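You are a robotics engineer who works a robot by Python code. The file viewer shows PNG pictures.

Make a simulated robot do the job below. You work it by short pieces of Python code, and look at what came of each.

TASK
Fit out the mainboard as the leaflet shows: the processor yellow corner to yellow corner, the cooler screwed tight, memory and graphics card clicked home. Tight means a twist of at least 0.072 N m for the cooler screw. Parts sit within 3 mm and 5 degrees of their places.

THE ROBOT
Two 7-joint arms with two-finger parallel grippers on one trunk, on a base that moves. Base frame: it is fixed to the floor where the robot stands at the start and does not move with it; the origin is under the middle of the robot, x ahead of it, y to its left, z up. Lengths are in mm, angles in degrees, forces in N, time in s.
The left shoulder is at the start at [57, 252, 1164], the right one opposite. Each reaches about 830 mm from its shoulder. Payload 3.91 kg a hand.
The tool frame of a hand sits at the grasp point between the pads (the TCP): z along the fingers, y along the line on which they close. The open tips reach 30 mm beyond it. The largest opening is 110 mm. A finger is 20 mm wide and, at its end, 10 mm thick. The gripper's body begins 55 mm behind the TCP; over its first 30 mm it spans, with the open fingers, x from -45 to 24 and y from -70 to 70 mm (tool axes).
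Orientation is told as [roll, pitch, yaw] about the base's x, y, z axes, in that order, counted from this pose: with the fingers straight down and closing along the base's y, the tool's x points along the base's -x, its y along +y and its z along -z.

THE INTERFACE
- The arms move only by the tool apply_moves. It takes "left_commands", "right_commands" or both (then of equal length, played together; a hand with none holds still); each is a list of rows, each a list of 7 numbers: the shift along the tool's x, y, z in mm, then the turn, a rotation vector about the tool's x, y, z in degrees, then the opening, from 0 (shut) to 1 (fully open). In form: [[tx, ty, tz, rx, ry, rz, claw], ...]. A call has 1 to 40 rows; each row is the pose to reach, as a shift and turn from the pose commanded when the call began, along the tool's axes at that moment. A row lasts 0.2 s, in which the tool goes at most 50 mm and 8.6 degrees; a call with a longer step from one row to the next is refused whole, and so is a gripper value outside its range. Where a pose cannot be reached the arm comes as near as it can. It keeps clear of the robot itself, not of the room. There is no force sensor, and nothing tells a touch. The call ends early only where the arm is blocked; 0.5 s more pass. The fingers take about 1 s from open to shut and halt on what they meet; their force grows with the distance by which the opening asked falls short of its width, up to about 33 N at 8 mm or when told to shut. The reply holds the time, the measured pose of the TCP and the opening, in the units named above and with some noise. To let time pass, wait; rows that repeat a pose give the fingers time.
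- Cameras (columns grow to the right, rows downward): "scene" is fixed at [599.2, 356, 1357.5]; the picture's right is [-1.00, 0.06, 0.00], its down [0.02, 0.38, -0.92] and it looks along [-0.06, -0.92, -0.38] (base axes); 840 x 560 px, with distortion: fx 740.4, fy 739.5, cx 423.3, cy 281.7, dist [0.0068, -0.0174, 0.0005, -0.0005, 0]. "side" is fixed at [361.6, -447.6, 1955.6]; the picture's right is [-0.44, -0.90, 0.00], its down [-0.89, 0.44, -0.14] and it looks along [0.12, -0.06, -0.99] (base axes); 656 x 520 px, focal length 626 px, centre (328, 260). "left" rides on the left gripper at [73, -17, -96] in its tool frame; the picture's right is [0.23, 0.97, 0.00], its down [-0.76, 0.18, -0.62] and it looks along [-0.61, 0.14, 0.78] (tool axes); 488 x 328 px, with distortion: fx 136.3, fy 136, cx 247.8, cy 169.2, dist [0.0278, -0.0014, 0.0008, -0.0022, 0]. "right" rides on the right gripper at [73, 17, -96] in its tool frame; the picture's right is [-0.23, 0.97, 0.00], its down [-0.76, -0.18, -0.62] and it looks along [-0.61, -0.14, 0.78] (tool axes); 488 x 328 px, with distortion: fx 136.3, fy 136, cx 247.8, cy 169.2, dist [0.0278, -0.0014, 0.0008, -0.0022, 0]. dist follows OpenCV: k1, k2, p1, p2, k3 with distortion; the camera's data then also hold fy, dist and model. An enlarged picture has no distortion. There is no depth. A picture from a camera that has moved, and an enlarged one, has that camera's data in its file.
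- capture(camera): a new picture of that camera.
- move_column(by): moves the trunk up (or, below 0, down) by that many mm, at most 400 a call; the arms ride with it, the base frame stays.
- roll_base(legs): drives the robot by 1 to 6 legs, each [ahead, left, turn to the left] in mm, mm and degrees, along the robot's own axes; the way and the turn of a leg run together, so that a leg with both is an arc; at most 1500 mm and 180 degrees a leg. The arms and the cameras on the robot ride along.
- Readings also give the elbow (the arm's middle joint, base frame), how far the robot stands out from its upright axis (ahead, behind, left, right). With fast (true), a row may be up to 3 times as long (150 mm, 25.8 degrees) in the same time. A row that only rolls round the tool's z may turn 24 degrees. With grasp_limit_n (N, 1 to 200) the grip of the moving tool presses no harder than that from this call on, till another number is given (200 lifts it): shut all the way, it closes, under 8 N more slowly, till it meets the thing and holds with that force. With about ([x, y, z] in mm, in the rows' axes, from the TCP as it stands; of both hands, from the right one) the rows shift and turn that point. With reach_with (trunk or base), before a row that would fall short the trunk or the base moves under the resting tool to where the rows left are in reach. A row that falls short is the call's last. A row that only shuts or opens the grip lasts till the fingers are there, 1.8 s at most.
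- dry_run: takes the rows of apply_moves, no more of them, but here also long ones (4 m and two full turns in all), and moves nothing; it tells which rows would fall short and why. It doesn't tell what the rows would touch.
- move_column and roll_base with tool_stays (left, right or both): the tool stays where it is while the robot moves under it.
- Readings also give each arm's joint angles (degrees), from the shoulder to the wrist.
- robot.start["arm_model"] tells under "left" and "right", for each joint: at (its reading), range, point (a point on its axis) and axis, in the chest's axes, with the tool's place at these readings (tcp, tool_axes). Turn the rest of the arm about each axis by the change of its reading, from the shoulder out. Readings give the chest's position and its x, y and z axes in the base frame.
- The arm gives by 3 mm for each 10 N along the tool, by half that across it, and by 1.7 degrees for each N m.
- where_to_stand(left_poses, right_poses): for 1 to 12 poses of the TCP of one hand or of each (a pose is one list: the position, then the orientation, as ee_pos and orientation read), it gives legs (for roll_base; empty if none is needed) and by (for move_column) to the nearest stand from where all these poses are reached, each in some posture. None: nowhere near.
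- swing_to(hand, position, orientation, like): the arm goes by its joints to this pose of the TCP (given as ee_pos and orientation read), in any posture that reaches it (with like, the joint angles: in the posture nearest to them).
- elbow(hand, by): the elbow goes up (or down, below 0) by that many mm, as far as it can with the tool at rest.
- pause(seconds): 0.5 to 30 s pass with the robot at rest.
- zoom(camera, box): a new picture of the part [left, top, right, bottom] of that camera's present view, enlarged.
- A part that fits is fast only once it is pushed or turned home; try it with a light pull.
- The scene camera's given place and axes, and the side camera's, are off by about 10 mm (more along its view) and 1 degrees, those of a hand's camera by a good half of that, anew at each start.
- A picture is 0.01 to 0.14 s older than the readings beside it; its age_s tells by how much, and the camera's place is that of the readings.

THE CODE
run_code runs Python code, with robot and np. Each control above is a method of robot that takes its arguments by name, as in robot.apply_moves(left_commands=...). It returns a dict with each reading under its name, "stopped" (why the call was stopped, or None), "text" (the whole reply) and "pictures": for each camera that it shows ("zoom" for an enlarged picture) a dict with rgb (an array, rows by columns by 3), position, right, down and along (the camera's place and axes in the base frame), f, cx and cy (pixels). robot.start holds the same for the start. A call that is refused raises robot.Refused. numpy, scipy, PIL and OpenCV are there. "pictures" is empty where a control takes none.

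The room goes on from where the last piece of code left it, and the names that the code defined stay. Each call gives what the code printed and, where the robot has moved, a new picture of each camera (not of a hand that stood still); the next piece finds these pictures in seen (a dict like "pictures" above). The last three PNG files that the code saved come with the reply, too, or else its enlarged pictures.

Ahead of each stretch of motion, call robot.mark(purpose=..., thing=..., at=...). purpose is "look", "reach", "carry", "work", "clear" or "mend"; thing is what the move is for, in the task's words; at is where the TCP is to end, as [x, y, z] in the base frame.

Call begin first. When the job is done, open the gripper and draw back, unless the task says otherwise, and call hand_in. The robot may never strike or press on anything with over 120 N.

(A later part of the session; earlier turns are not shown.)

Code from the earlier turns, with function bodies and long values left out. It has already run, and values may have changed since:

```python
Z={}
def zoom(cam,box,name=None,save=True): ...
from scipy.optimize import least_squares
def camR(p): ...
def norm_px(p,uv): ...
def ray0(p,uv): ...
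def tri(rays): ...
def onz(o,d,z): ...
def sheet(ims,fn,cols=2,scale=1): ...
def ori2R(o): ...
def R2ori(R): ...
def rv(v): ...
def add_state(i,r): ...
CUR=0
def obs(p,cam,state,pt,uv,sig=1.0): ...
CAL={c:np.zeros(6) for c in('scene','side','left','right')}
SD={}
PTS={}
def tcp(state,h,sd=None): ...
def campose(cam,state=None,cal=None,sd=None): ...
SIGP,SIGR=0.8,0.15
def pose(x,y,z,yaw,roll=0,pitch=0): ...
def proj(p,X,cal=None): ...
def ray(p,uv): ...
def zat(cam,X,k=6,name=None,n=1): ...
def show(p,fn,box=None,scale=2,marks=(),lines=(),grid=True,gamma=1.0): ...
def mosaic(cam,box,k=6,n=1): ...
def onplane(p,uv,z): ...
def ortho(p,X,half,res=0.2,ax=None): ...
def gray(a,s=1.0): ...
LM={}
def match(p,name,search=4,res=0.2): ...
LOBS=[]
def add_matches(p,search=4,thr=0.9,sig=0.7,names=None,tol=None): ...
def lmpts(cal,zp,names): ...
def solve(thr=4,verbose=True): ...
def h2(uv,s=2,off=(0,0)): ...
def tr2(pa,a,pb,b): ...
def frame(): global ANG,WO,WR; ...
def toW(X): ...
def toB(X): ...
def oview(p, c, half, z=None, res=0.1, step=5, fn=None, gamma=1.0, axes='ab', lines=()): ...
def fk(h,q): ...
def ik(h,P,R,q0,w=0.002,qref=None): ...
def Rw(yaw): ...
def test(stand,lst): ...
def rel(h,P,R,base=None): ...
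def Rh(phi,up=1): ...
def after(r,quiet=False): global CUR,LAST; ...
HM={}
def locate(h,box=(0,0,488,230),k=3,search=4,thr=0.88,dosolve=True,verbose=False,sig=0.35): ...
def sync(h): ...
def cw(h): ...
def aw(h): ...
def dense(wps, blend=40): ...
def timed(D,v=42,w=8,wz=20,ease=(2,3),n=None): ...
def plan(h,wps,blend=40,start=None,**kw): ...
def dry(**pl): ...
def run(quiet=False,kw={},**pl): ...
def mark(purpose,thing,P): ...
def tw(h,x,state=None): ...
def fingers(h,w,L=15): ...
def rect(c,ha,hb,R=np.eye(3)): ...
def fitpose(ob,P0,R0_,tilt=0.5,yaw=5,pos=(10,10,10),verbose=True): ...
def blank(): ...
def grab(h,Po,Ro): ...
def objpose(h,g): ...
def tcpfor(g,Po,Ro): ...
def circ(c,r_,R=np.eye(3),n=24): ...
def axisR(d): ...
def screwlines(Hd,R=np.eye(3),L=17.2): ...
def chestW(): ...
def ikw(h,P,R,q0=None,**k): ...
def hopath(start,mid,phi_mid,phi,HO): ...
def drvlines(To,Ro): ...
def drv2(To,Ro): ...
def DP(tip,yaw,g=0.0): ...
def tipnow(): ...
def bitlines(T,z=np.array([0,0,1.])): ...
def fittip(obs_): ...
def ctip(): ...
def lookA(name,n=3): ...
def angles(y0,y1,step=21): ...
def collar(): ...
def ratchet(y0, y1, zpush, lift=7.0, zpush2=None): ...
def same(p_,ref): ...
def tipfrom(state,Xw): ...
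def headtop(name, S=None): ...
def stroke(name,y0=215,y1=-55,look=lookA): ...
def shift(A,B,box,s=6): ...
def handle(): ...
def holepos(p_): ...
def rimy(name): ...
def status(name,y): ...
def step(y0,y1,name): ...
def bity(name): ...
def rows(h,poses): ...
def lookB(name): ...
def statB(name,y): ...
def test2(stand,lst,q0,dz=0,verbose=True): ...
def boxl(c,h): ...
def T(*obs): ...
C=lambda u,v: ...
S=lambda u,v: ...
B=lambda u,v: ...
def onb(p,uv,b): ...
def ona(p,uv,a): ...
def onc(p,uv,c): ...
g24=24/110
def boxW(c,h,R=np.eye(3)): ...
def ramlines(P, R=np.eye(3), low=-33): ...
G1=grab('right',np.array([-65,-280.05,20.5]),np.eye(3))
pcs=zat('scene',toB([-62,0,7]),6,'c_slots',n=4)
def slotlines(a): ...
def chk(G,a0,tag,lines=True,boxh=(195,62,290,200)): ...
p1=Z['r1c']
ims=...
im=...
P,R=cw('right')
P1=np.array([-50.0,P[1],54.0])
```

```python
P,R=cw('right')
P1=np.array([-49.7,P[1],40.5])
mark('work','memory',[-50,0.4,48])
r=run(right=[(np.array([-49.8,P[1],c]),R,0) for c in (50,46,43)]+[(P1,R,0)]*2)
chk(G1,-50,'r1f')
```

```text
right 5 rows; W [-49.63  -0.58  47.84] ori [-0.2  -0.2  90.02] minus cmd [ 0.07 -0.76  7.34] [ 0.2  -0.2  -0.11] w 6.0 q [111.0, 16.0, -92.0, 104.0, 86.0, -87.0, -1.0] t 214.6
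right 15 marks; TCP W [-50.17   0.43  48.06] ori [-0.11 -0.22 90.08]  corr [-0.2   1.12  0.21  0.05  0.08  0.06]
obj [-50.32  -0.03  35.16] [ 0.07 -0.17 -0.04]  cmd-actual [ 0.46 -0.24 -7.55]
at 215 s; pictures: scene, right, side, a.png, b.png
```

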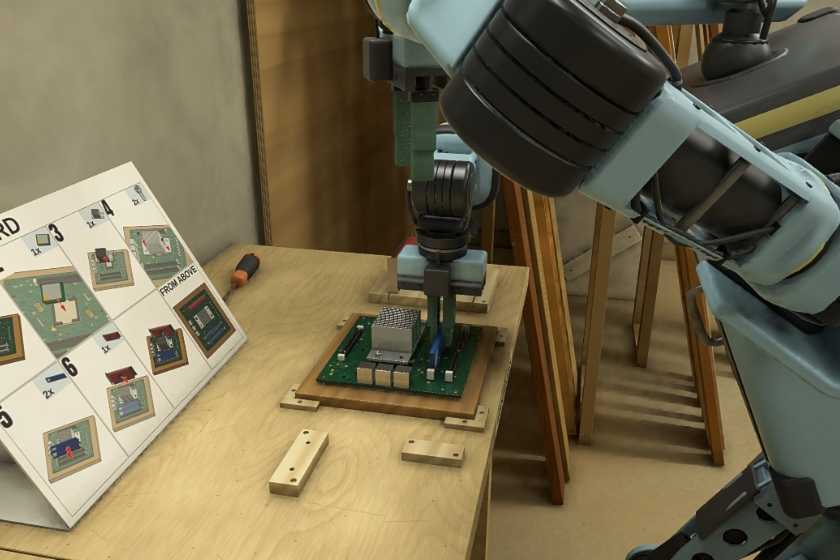

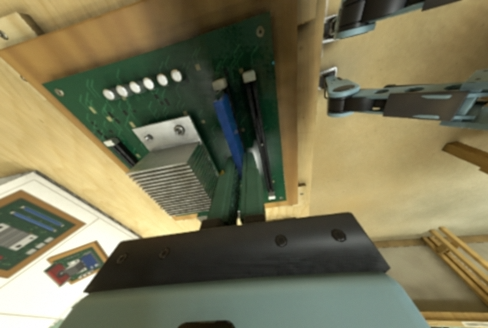

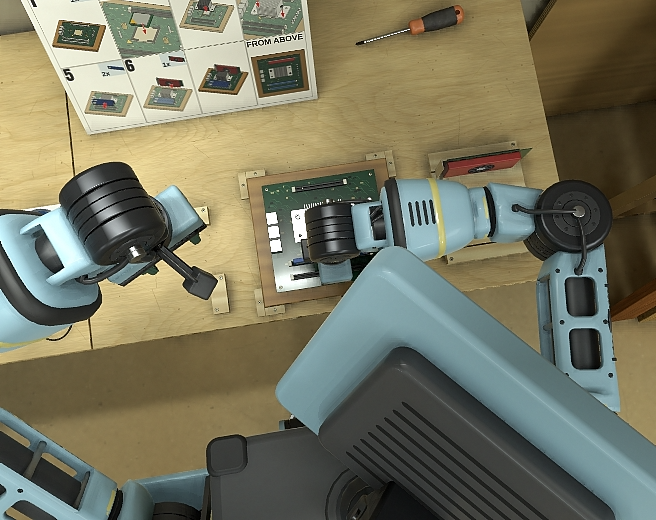

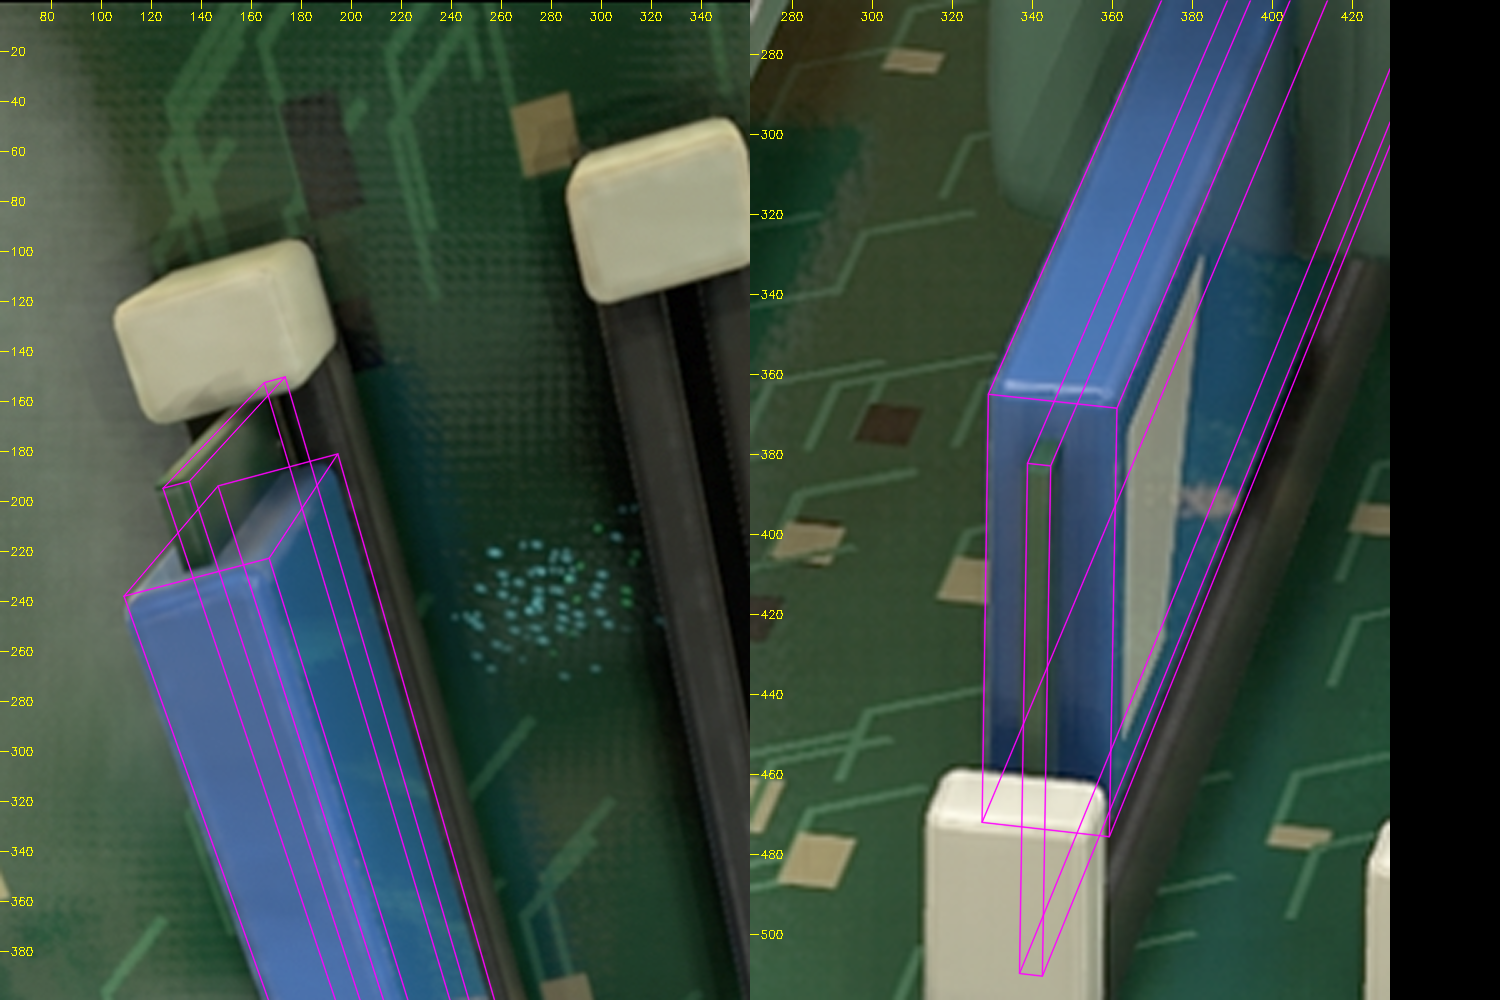

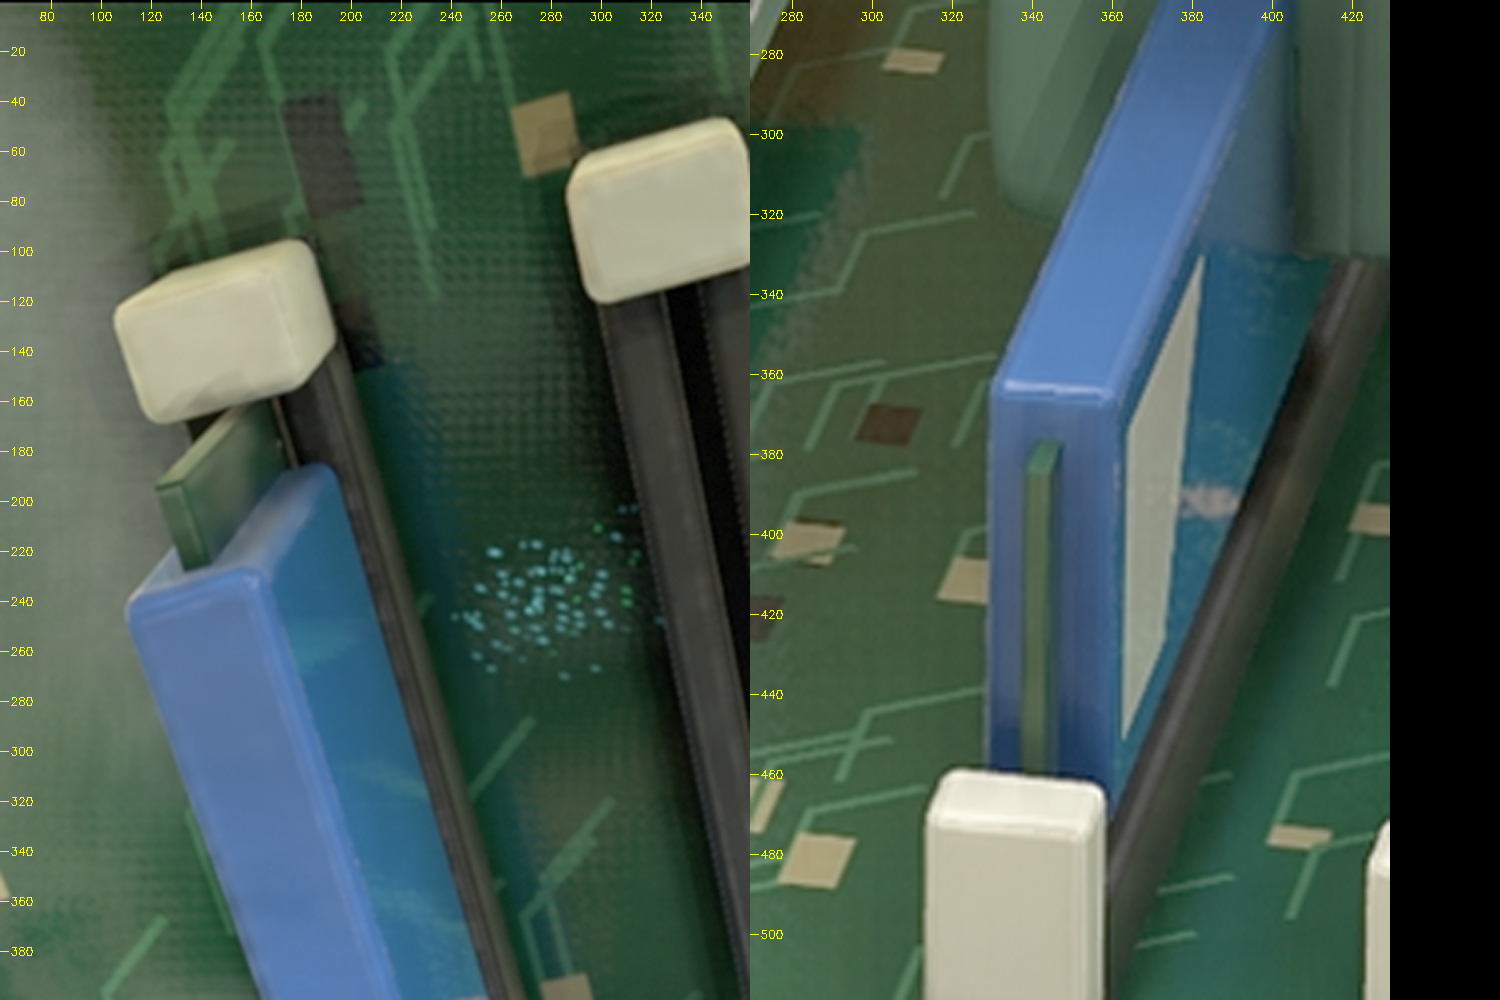

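```python
P,R=cw('right')
r=run(right=[(P+[0,0,-2.5],R,0),(P+[0,0,-4.5],R,0),(P+[0,0,-4.5],R,0)])
chk(G1,-50,'r1g')
```

```text
right 3 rows; W [-49.74  -0.6   47.86] ori [-0.3  -0.2  90.11] minus cmd [-0.03 -0.79 11.84] [ 0.2  -0.3  -0.01] w 6.0 q [111.0, 16.0, -92.0, 104.0, 86.0, -87.0, -1.0] t 215.4
right 15 marks; TCP W [-50.21   0.4   48.03] ori [-0.22 -0.21 90.09]  corr [-0.14  1.09  0.16  0.03  0.07 -0.02]
obj [-50.33  -0.06  35.13] [ 0.06 -0.28 -0.03]  cmd-actual [  0.49  -0.2  -12.  ]
at 215 s; pictures: scene, side, a.png, b.png
```

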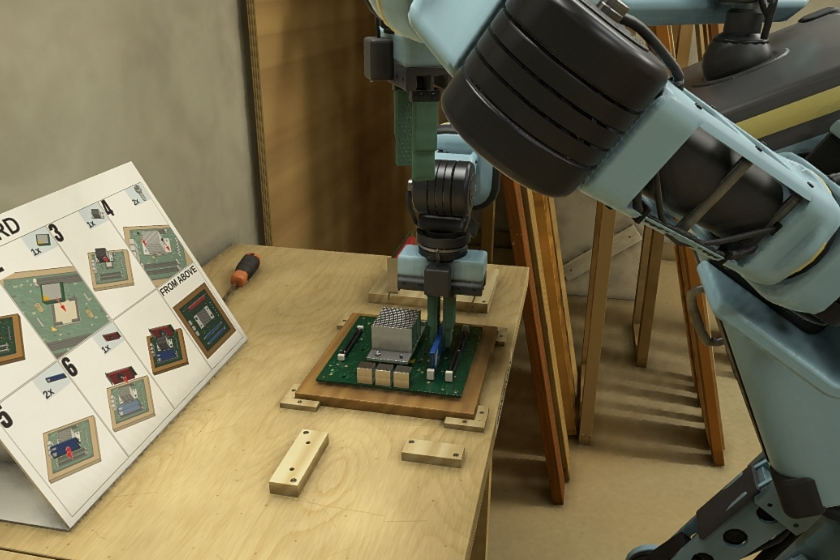

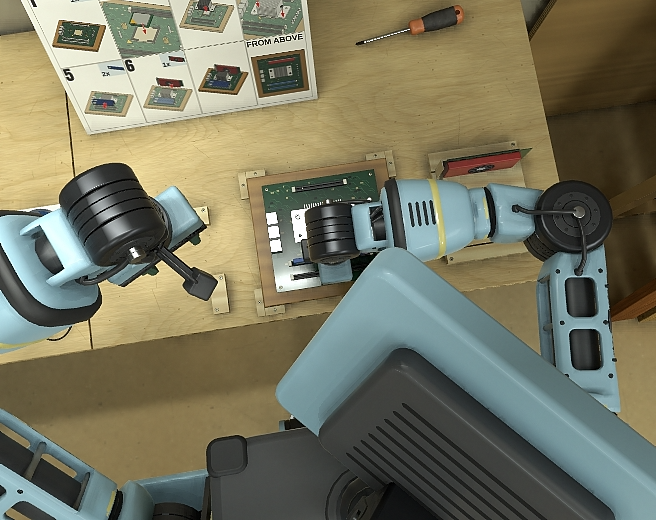

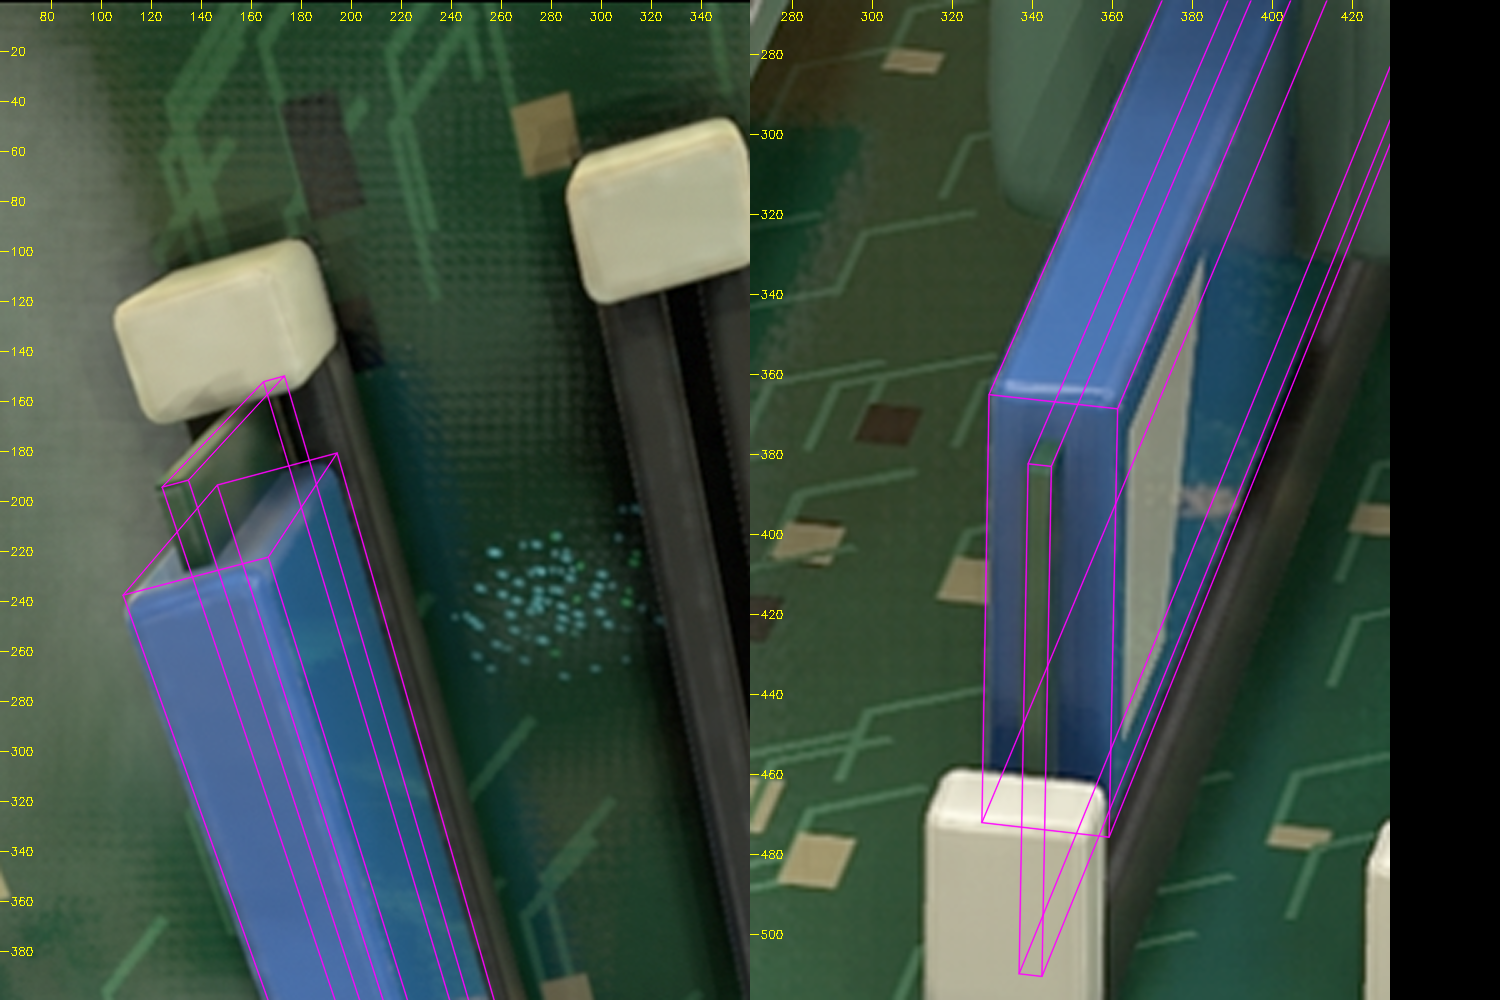

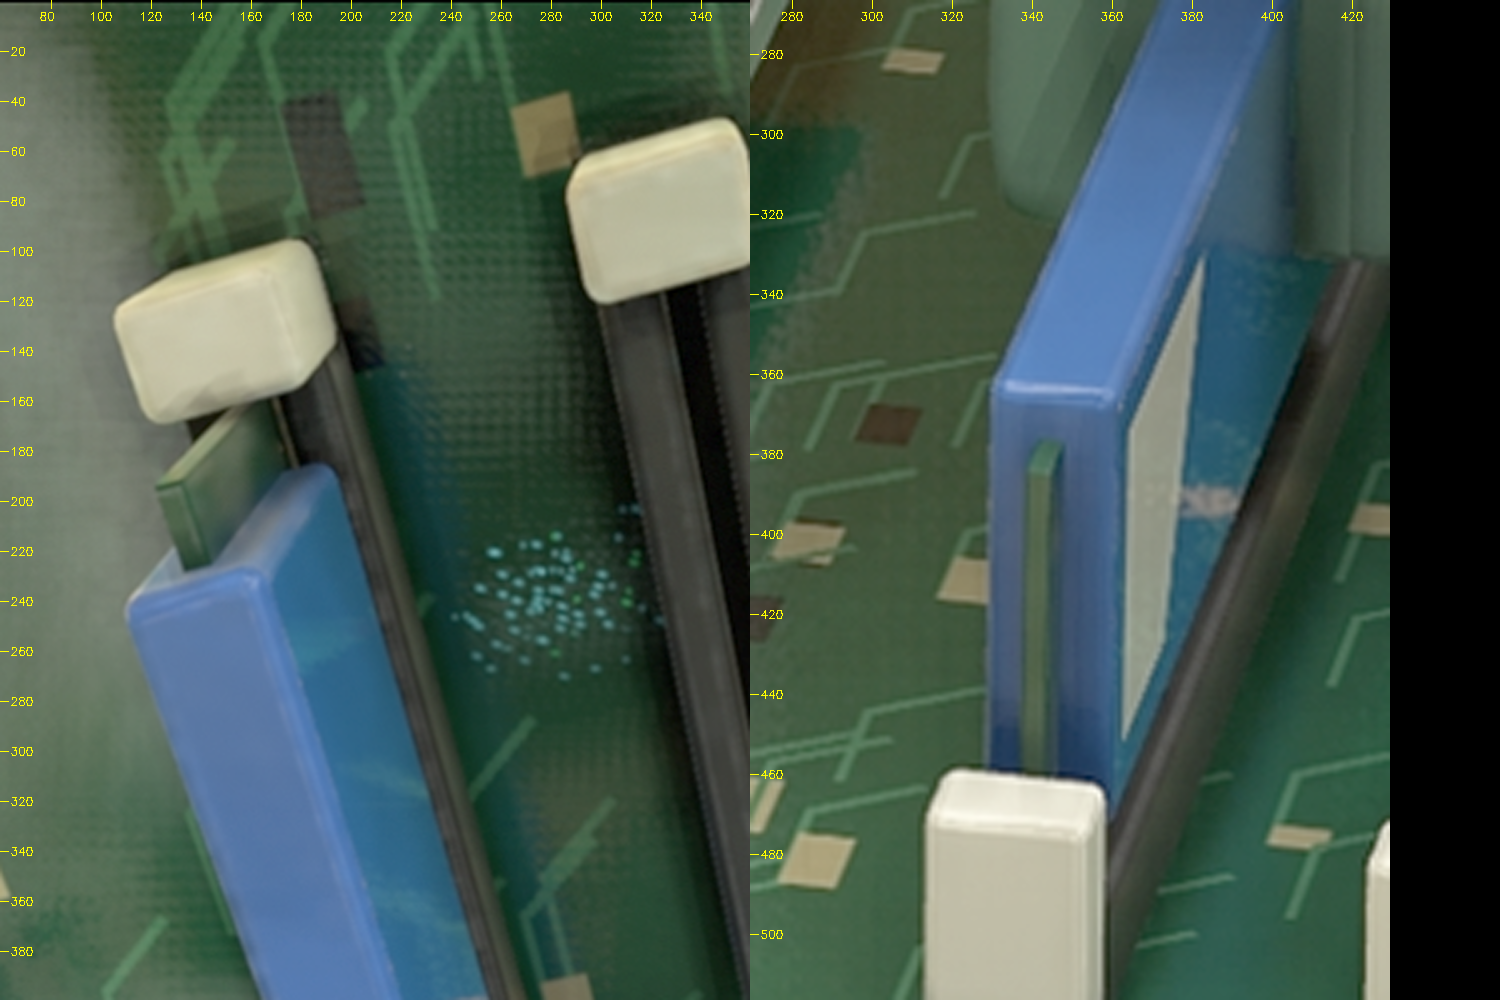

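```python
print('floor',onb(pcs,(415.5,170.2),-67),'rail',onb(pcs,(408,150.7),-67),'latch',onb(pcs,(420,122.5),-67))
P,R=cw('right')
P1=np.array([-50.2,P[1],52.3])
mark('work','memory',[-50,0.4,48])
r=run(right=[(np.array([-50.0,P[1],43]),R,0),(np.array([-50.2,P[1],49]),R,0),(P1,R,0),(P1,R,0)])
chk(G1,-50,'r1h')
```

```text
floor [-49.13 -67.     1.86] rail [-47.18 -67.     6.91] latch [-49.97 -67.    14.78]
right 4 rows; W [-50.53  -0.43  48.27] ori [ 0.2  -0.4  90.21] minus cmd [-0.33 -0.62 -4.03] [0.4  0.2  0.09] w 6.0 q [111.0, 16.0, -92.0, 105.0, 86.0, -87.0, -1.0] t 216.4
right 14 marks; TCP W [-50.2    0.14  48.73] ori [ 0.21 -0.3  90.11]  corr [ 0.49  0.44  0.44 -0.09  0.04 -0.1 ]
obj [-50.42  -0.3   35.83] [ 0.15  0.15 -0.01]  cmd-actual [-0.    0.06  3.59]
at 216 s; pictures: scene, side, a.png, b.png
```

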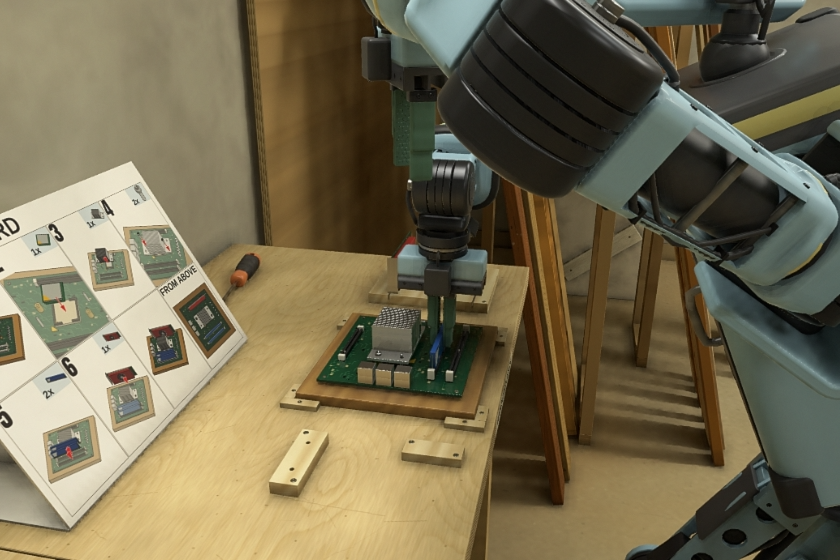

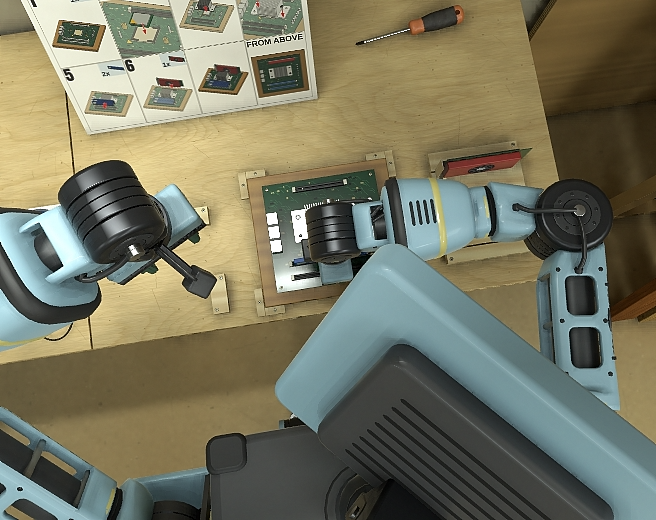

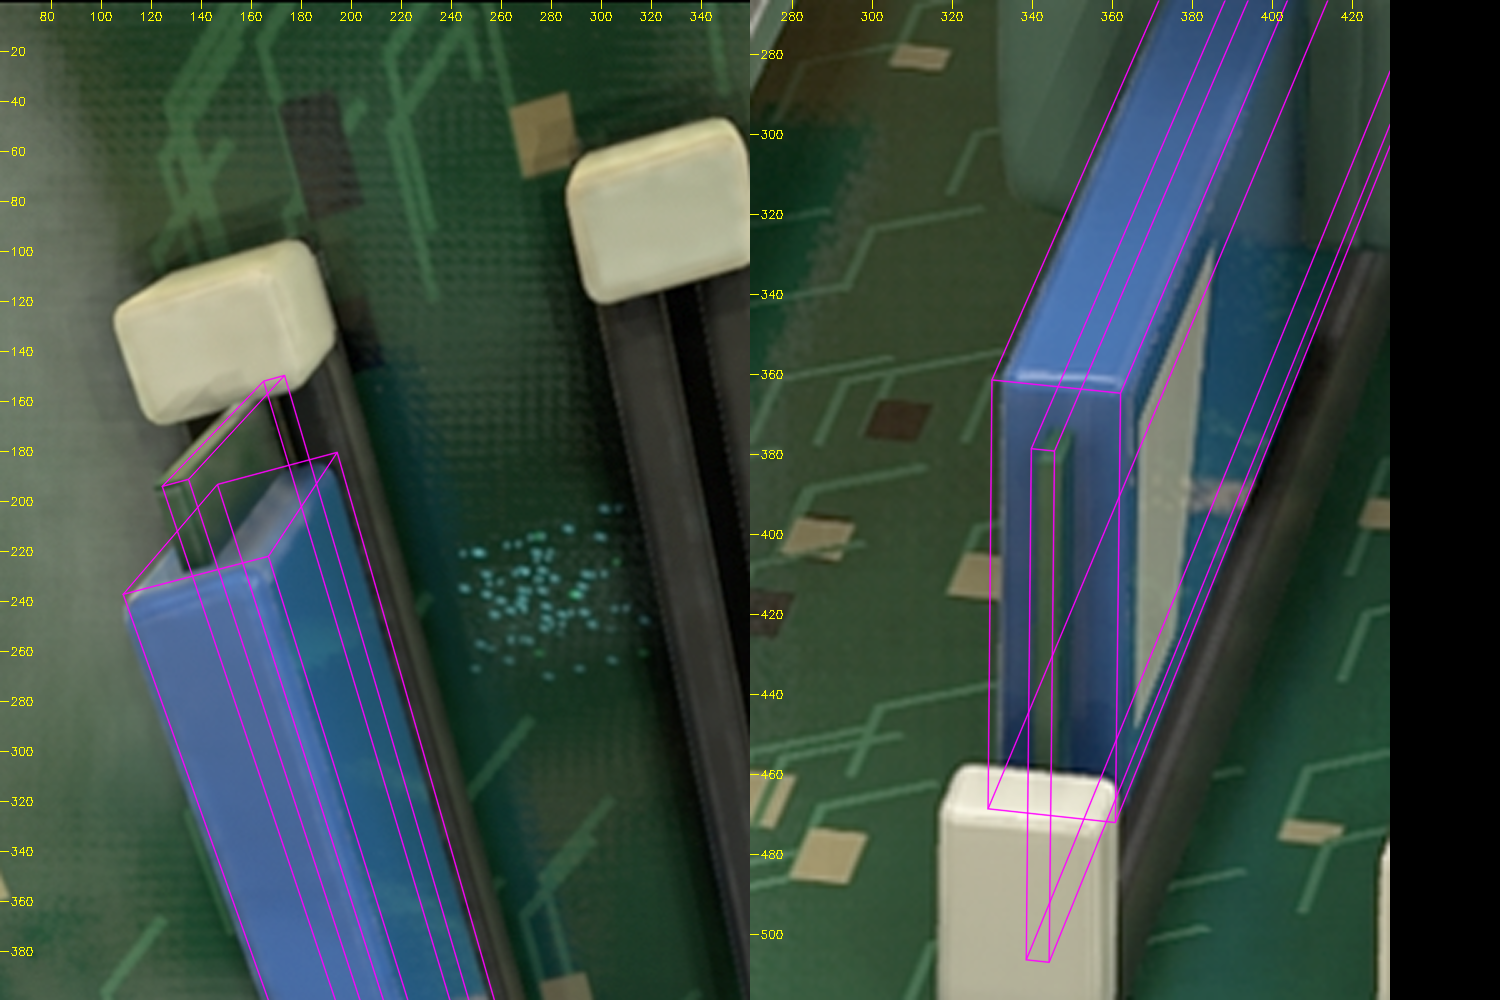

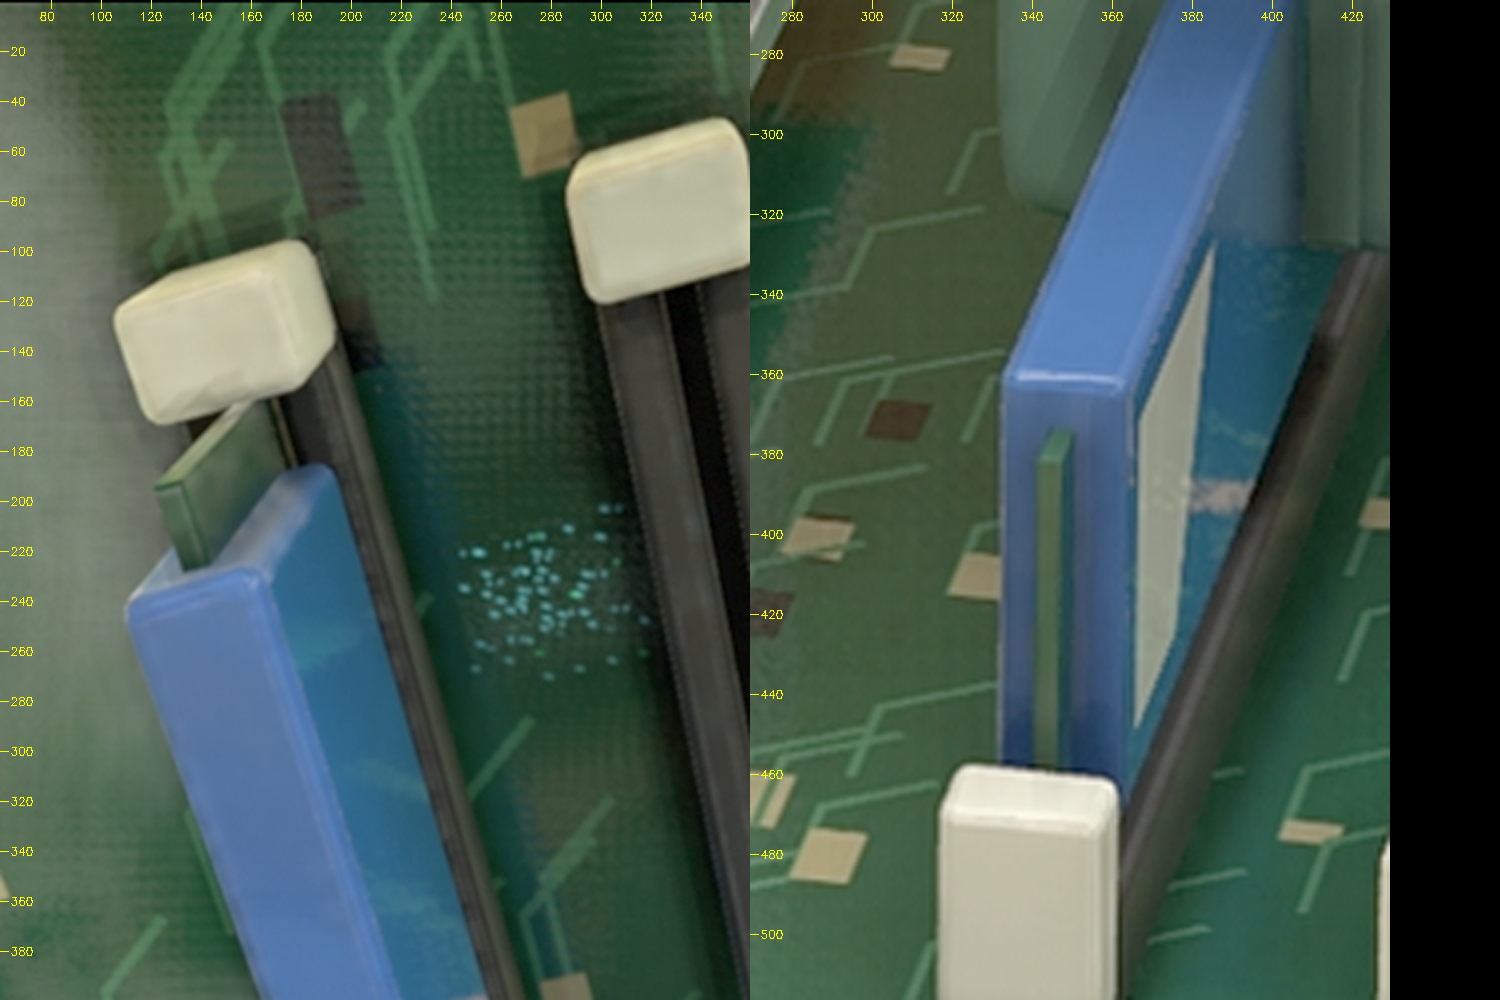

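```python
LOBS[:]=[o for o in LOBS if not (o[1]==CUR and o[2][0]=='p')]
P,R=cw('right')
P1=np.array([-49.9,P[1],46.8])
mark('clear','memory',[-50,0.4,48])
g20=20/110
r=run(right=[(np.array([-49.9,P[1],49]),R,0),(P1,R,0),(P1,R,g20)])
def boardshift(verbose=True):
    # displacement of the board landmarks in the scene camera, in bench axes
    d=[];X=[]
    for c in ([-60,0,0],[60,20,0],[0,70,0]):
        p=zat('scene',toB(c),5,n=2)
        for nme in LM:
            if nme[0]!='p': continue
            r=match(p,nme,6)
            if r and r[1]>.9:
                X0=toW(PTS[nme]); X1=toW(onplane(p,r[0],PTS[nme][2])); d.append((X1-X0)[:2]); X.append(X0[:2])
    d=np.array(d);X=np.array(X)
    A=np.zeros((2*len(X),3));A[0::2,0]=1;A[1::2,1]=1;A[0::2,2]=-X[:,1];A[1::2,2]=X[:,0]
    s=least_squares(lambda x:(A@x-d.ravel())/.15,np.zeros(3),loss='soft_l1').x
    if verbose: print(len(X),'marks; shift',s[:2],'turn',np.degrees(s[2]),'rms',np.std(A@s-d.ravel()))
    return s
bs=boardshift()
pc2=zat('scene',toB([-55,0,25]),6,n=3)
show(pc2,'a.png',box=(200,40,650,540),scale=2,gamma=.7,lines=slotlines(-74))
```

```text
right 3 rows; W [-51.04   0.88  47.69] ori [-0.1   0.1  90.31] minus cmd [-1.14  0.68  0.89] [-0.1  -0.1   0.19] w 20.0 q [111.0, 16.0, -92.0, 104.0, 86.0, -88.0, -1.0] t 217.3
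26 marks; shift [-0.39 -0.58] turn 0.12087986538276241 rms 0.0475116235640037
at 217 s; pictures: scene, right, side, a.png
```

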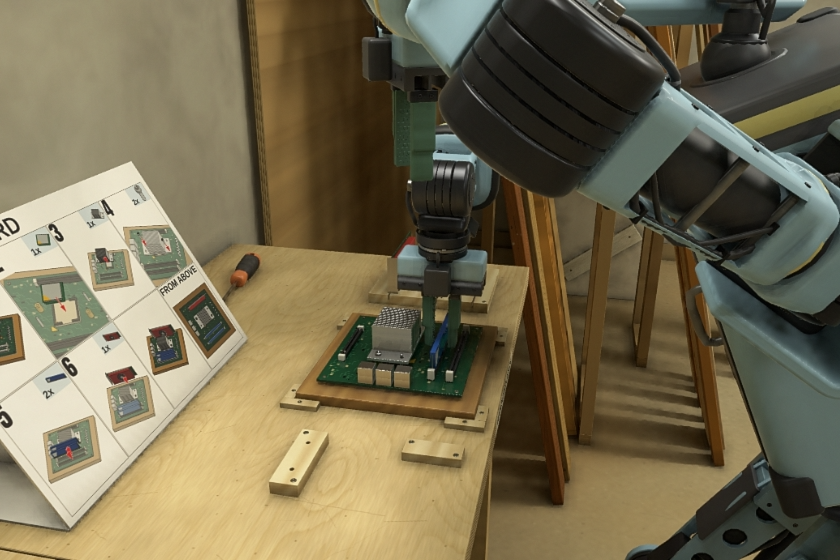

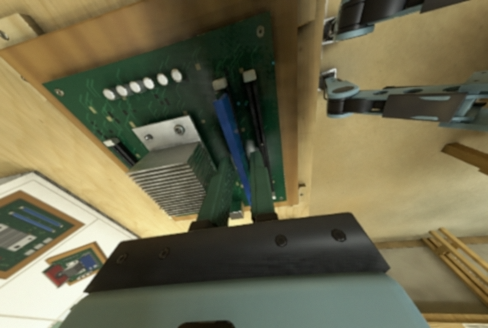

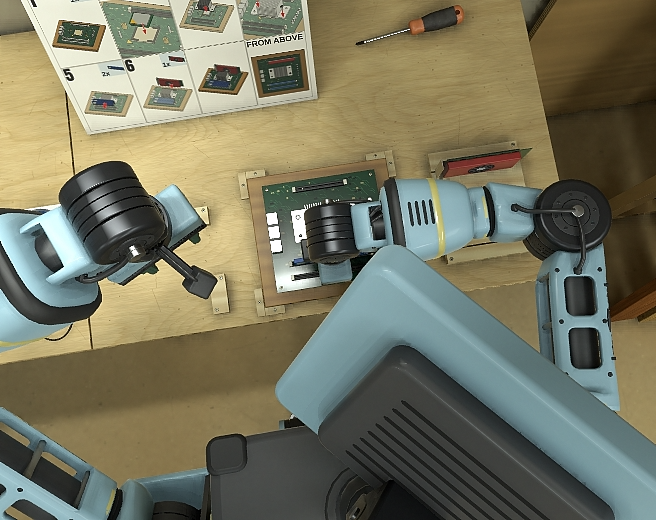

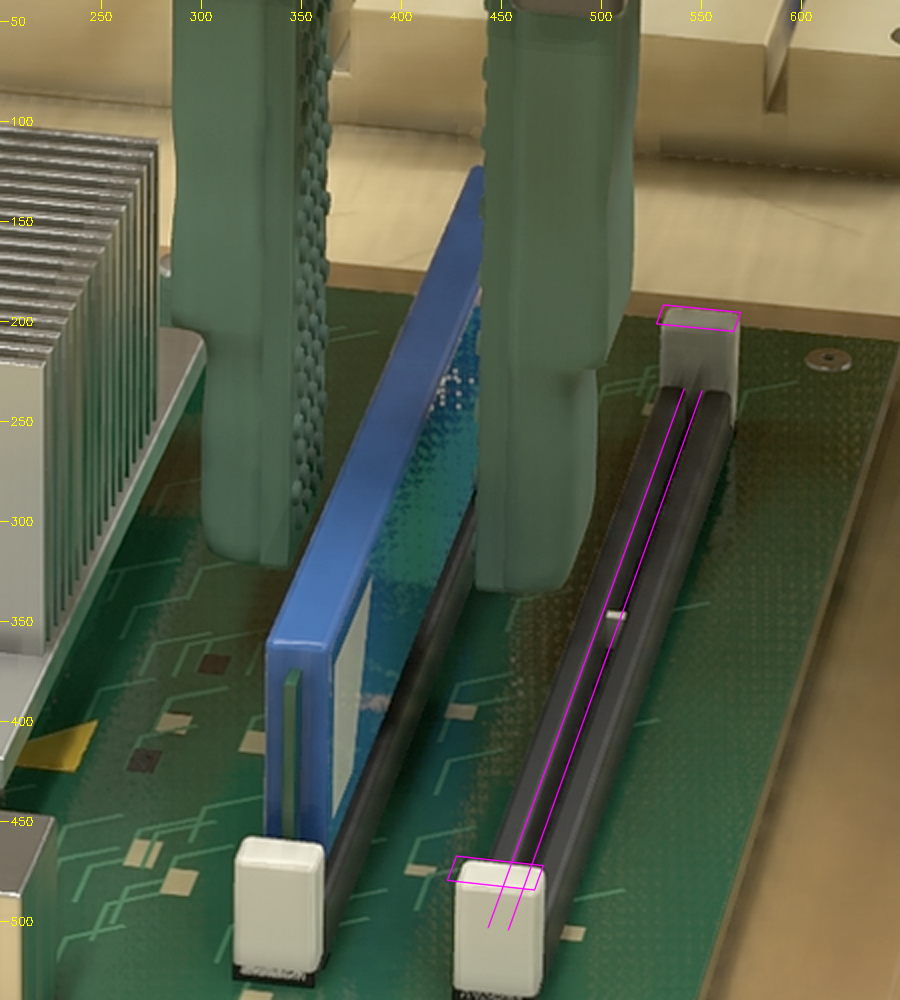

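```python
BS=bs.copy()
def onboard(x):   # nominal board point -> present bench point
    x=np.array(x,float); return rv([0,0,np.degrees(BS[2])])@x+[BS[0],BS[1],0]
def locate2(h,box=(60,0,488,220),k=3,thr=.86,use='tp'):
    p=mosaic(h,box,k); HM[h]=p; X=[];N=[]
    for nme in LM:
        if nme[0] not in use: continue
        r=match(p,nme,6)
        if r and r[1]>thr:
            X.append(toB(onboard(toW(PTS[nme]))) if nme[0]=='p' else PTS[nme]); N.append(norm_px(p,r[0]))
    X=np.array(X);N=np.array(N); key=(CUR,h)
    def f(x):
        P,R=campose(h,CUR,CAL,{key:x}); v=(X-P)@R
        return np.r_[((v[:,:2]/v[:,2:]-N)*p['f']/.35).ravel(),x/np.repeat((SIGP,SIGR),3)]
    s=least_squares(f,np.zeros(6),loss='cauchy',f_scale=2.0); SD[key]=s.x
    P,R=aw(h); print(h,len(X),'marks; med res %.2f'%np.median(np.abs(s.fun[:-6])),'TCP W',P,'ori',R2ori(R),'sd',np.sqrt(np.diag(np.linalg.inv(s.jac.T@s.jac))))
    return p
p=locate2('right')
P,R=cw('right')
Pg=np.array([-5.05,-280.05,32.5])
pr=plan('right',[((-50,0,100),Rw(90),g20),((-27,-140,108),Rw(0),g24),((-5,-280,100),Rw(-89.9),g24),(Pg+[0,0,-0.6],Rw(-89.9),g24)],blend=22,v=36,wz=8.4,ease=(2,3)); print(len(pr))
for x in pr: print(np.round(x[0],1),np.round(R2ori(x[1]),1))
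dry(right=pr); blank()
```

```text
right 16 marks; med res 0.16 TCP W [-50.48   0.06  47.83] ori [-0.04  0.12 90.22] sd [0.08 0.08 0.14 0.06 0.04 0.02]
27
[-49.9   0.2  58.6] [ 0.   0.  90.1]
[-49.9  -0.   82.3] [ 0.  0. 90.]
[-48.2 -10.7 100.6] [ 0.   0.  83.1]
[-46.1 -23.6 101.3] [ 0.   0.  74.9]
[-44.  -36.4 102.1] [ 0.   0.  66.6]
[-41.9 -49.3 102.8] [ 0.   0.  58.3]
[-39.8 -62.2 103.6] [ 0.  0. 50.]
[-37.7 -75.  104.3] [ 0.   0.  41.8]
[-35.6 -87.9 105. ] [ 0.   0.  33.5]
[ -33.4 -100.8  105.8] [ 0.   0.  25.2]
[ -31.3 -113.7  106.5] [ 0.   0.  16.9]
[ -29.2 -126.5  107.2] [0.  0.  8.7]
[ -27.1 -139.4  107.7] [0.  0.  0.4]
[ -25.1 -152.3  107.3] [ 0.   0.  -7.9]
[ -23.  -165.2  106.6] [  0.    0.  -16.2]
[ -21.  -178.1  105.8] [  0.    0.  -24.4]
[ -19.  -190.9  105.1] [  0.    0.  -32.7]
[ -17.  -203.8  104.4] [  0.   0. -41.]
[ -14.9 -216.7  103.6] [  0.    0.  -49.3]
[ -12.9 -229.6  102.9] [  0.    0.  -57.5]
[ -10.9 -242.5  102.1] [  0.    0.  -65.8]
[  -8.9 -255.4  101.4] [  0.    0.  -74.1]
[  -6.8 -268.2  100.7] [  0.    0.  -82.4]
[  -5.1 -279.7   85.1] [  0.    0.  -89.7]
[  -5.  -280.    58.5] [  0.    0.  -89.9]
[  -5.  -280.    40.8] [  0.    0.  -89.9]
[  -5.  -280.    31.9] [  0.    0.  -89.9]
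dry: every row is in reach
at 217 s; pictures: scene, side, z.png
```

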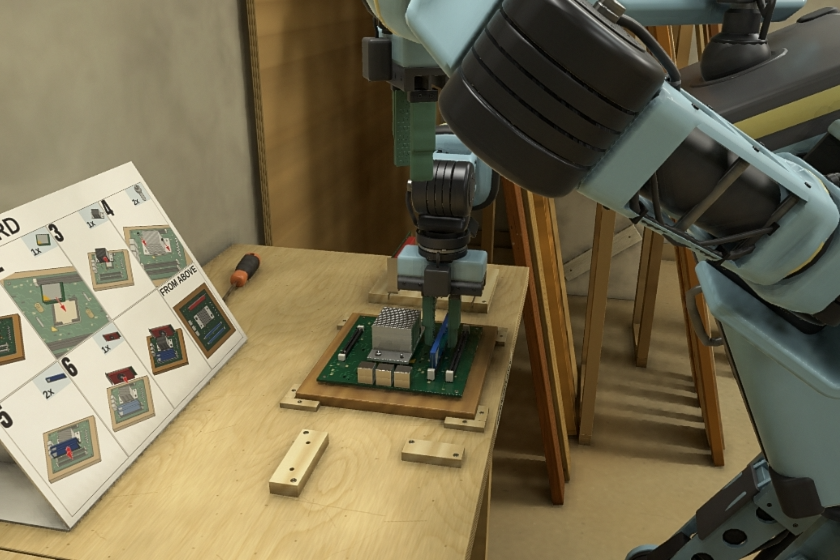

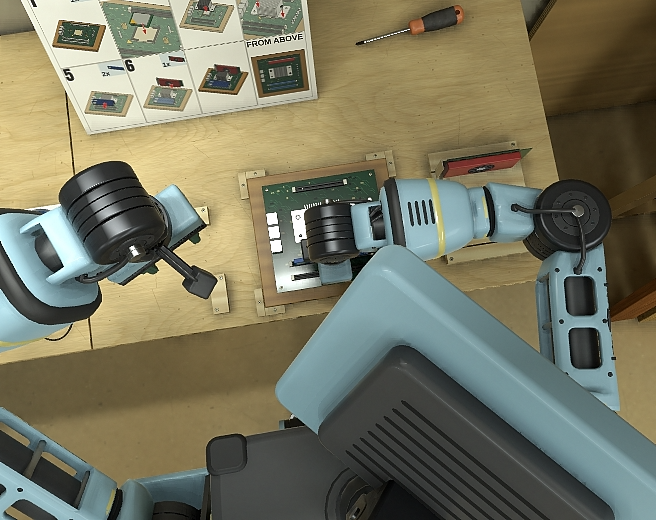

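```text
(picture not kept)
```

```python
mark('reach','memory',Pg)
r=run(right=pr)
p=locate2('right',(20,0,470,230))
pD=mosaic('right',(195,80,290,230),6); pc2=zat('scene',toB([-5,-280,15]),6,n=2)
L=ramlines([-5.05,-280.05,20.5])
a=show(pD,None,scale=1.1,lines=L+fingers('right',24.6),gamma=.8); b=show(pc2,None,box=(270,80,570,480),scale=2.4,lines=L+fingers('right',24.6),gamma=.8)
sheet([a,b],'a.png')
```

```text
right 27 rows; W [  -5.51 -279.72   30.89] ori [  0.1    0.   -89.99] minus cmd [-0.46  0.33 -1.01] [ 0.   -0.1  -0.09] w 22.7 q [111.0, 58.0, -94.0, 111.0, 85.0, -84.0, 144.0] t 223.3
right 12 marks; med res 0.19 TCP W [  -5.61 -279.06   30.93] ori [  0.09   0.04 -90.05] sd [0.1  0.08 0.08 0.05 0.05 0.01]
at 223 s; pictures: scene, right, side, a.png
```

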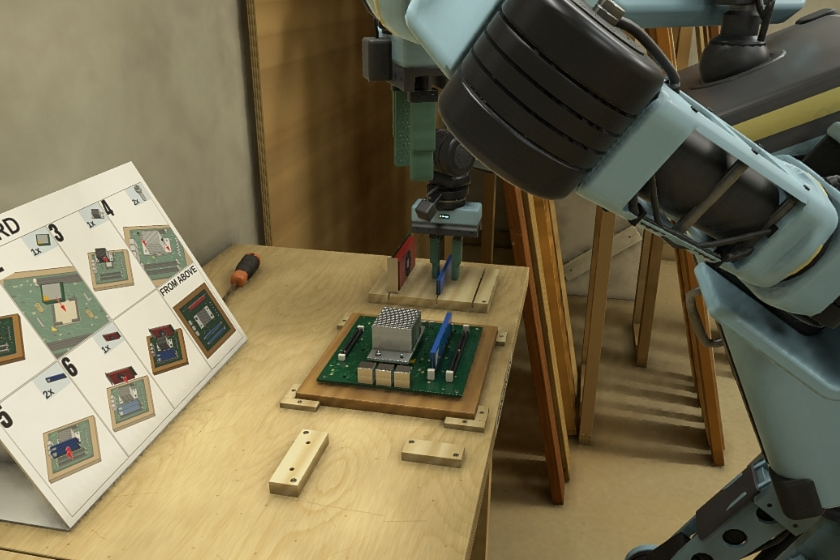

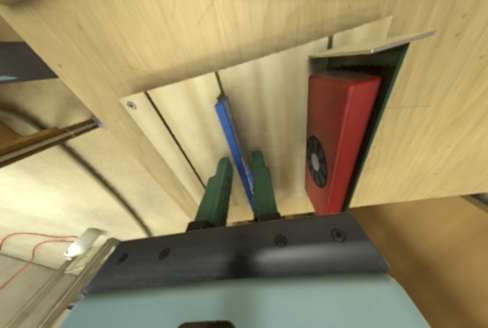

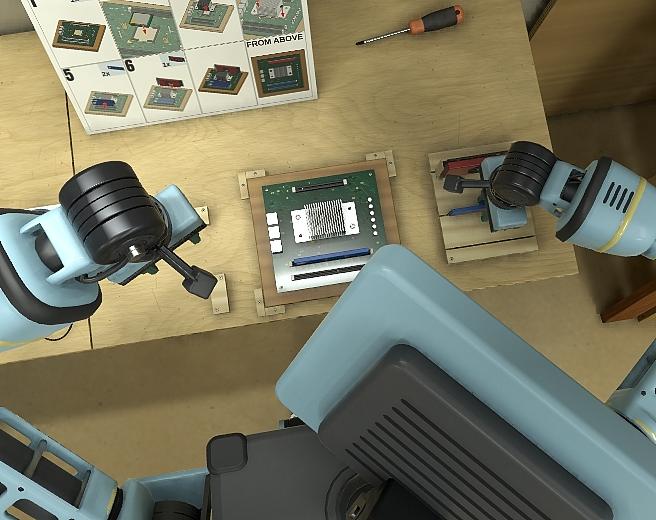

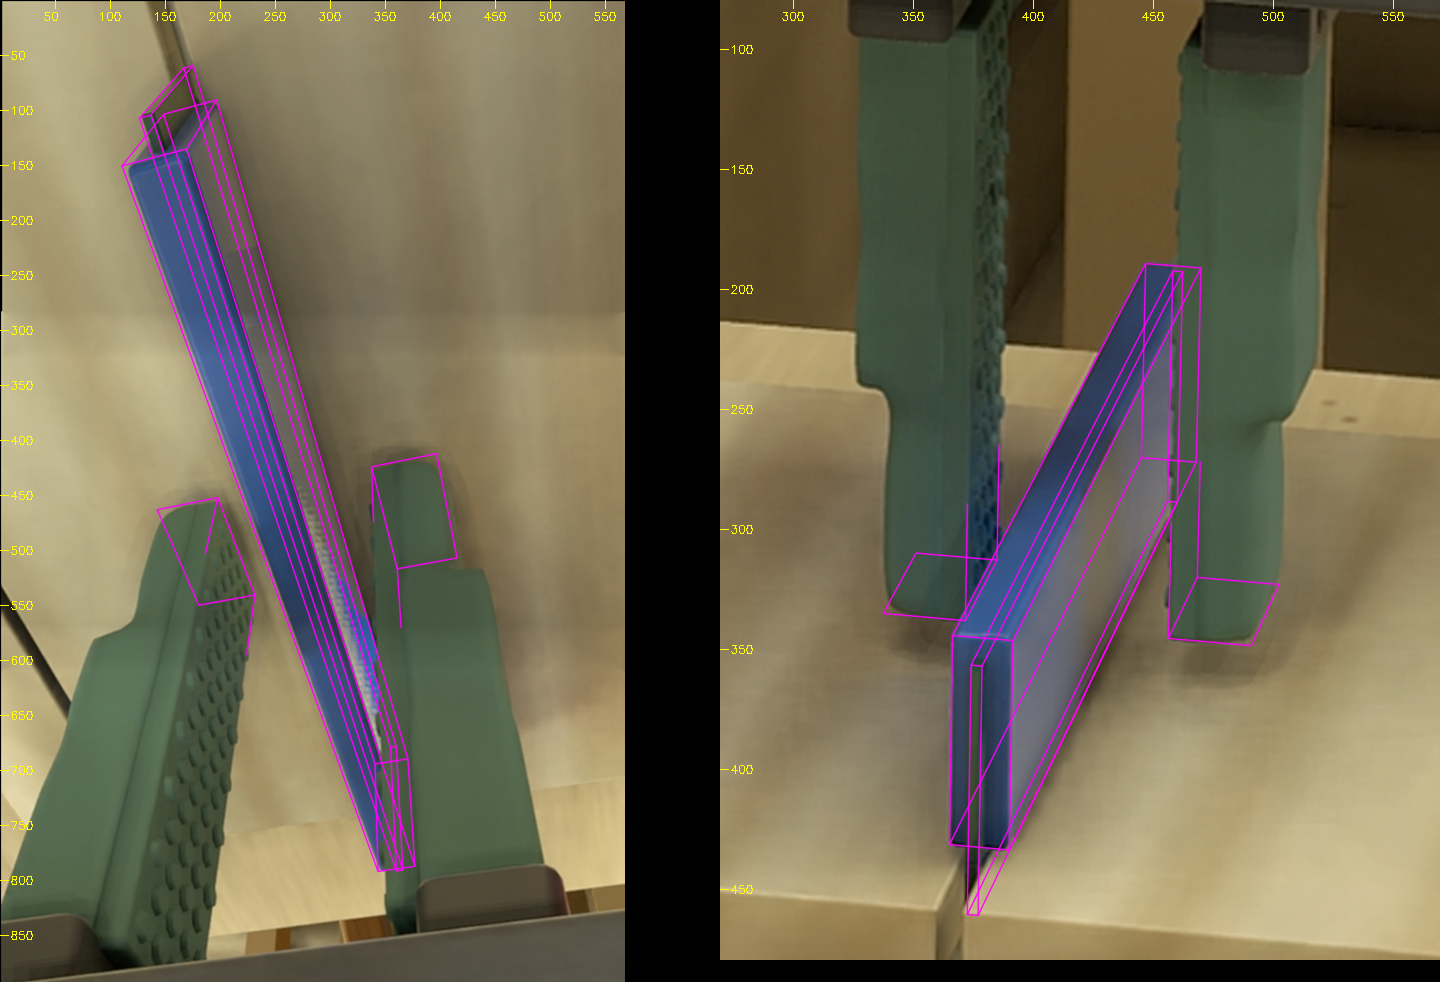

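```python
P,R=cw('right')
r=run(right=[(P,R,0.0)],kw=dict(grasp_limit_n=200))
p=locate2('right',(20,0,470,230))
pD=mosaic('right',(195,80,290,230),6); pc2=zat('scene',toB([-5,-280,15]),6,n=2); Z['ram2_grip']=pD; Z['ram2_gripc']=pc2
Z['gpu_r2']=mosaic('right',(290,10,450,225),4)
a=show(pD,None,box=(80,30,260,230),scale=5,lines=L,gamma=.7); b=show(pc2,None,box=(330,270,450,480),scale=4.8,lines=L,gamma=.7)
sheet([a,b],'a.png')
show(Z['gpu_r2'],'b.png',scale=1.2,gamma=.7)
```

```text
right 1 rows; W [  -5.29 -279.75   31.09] ori [  0.1    0.   -89.99] minus cmd [-0.24  0.3  -0.81] [ 0.   -0.1  -0.09] w 5.9 q [111.0, 58.0, -94.0, 111.0, 85.0, -84.0, 144.0] t 223.9
right 14 marks; med res 0.20 TCP W [  -5.43 -279.03   31.17] ori [  0.1    0.01 -90.05] sd [0.09 0.08 0.07 0.05 0.05 0.01]
at 224 s; pictures: scene, right, side, a.png, b.png
```

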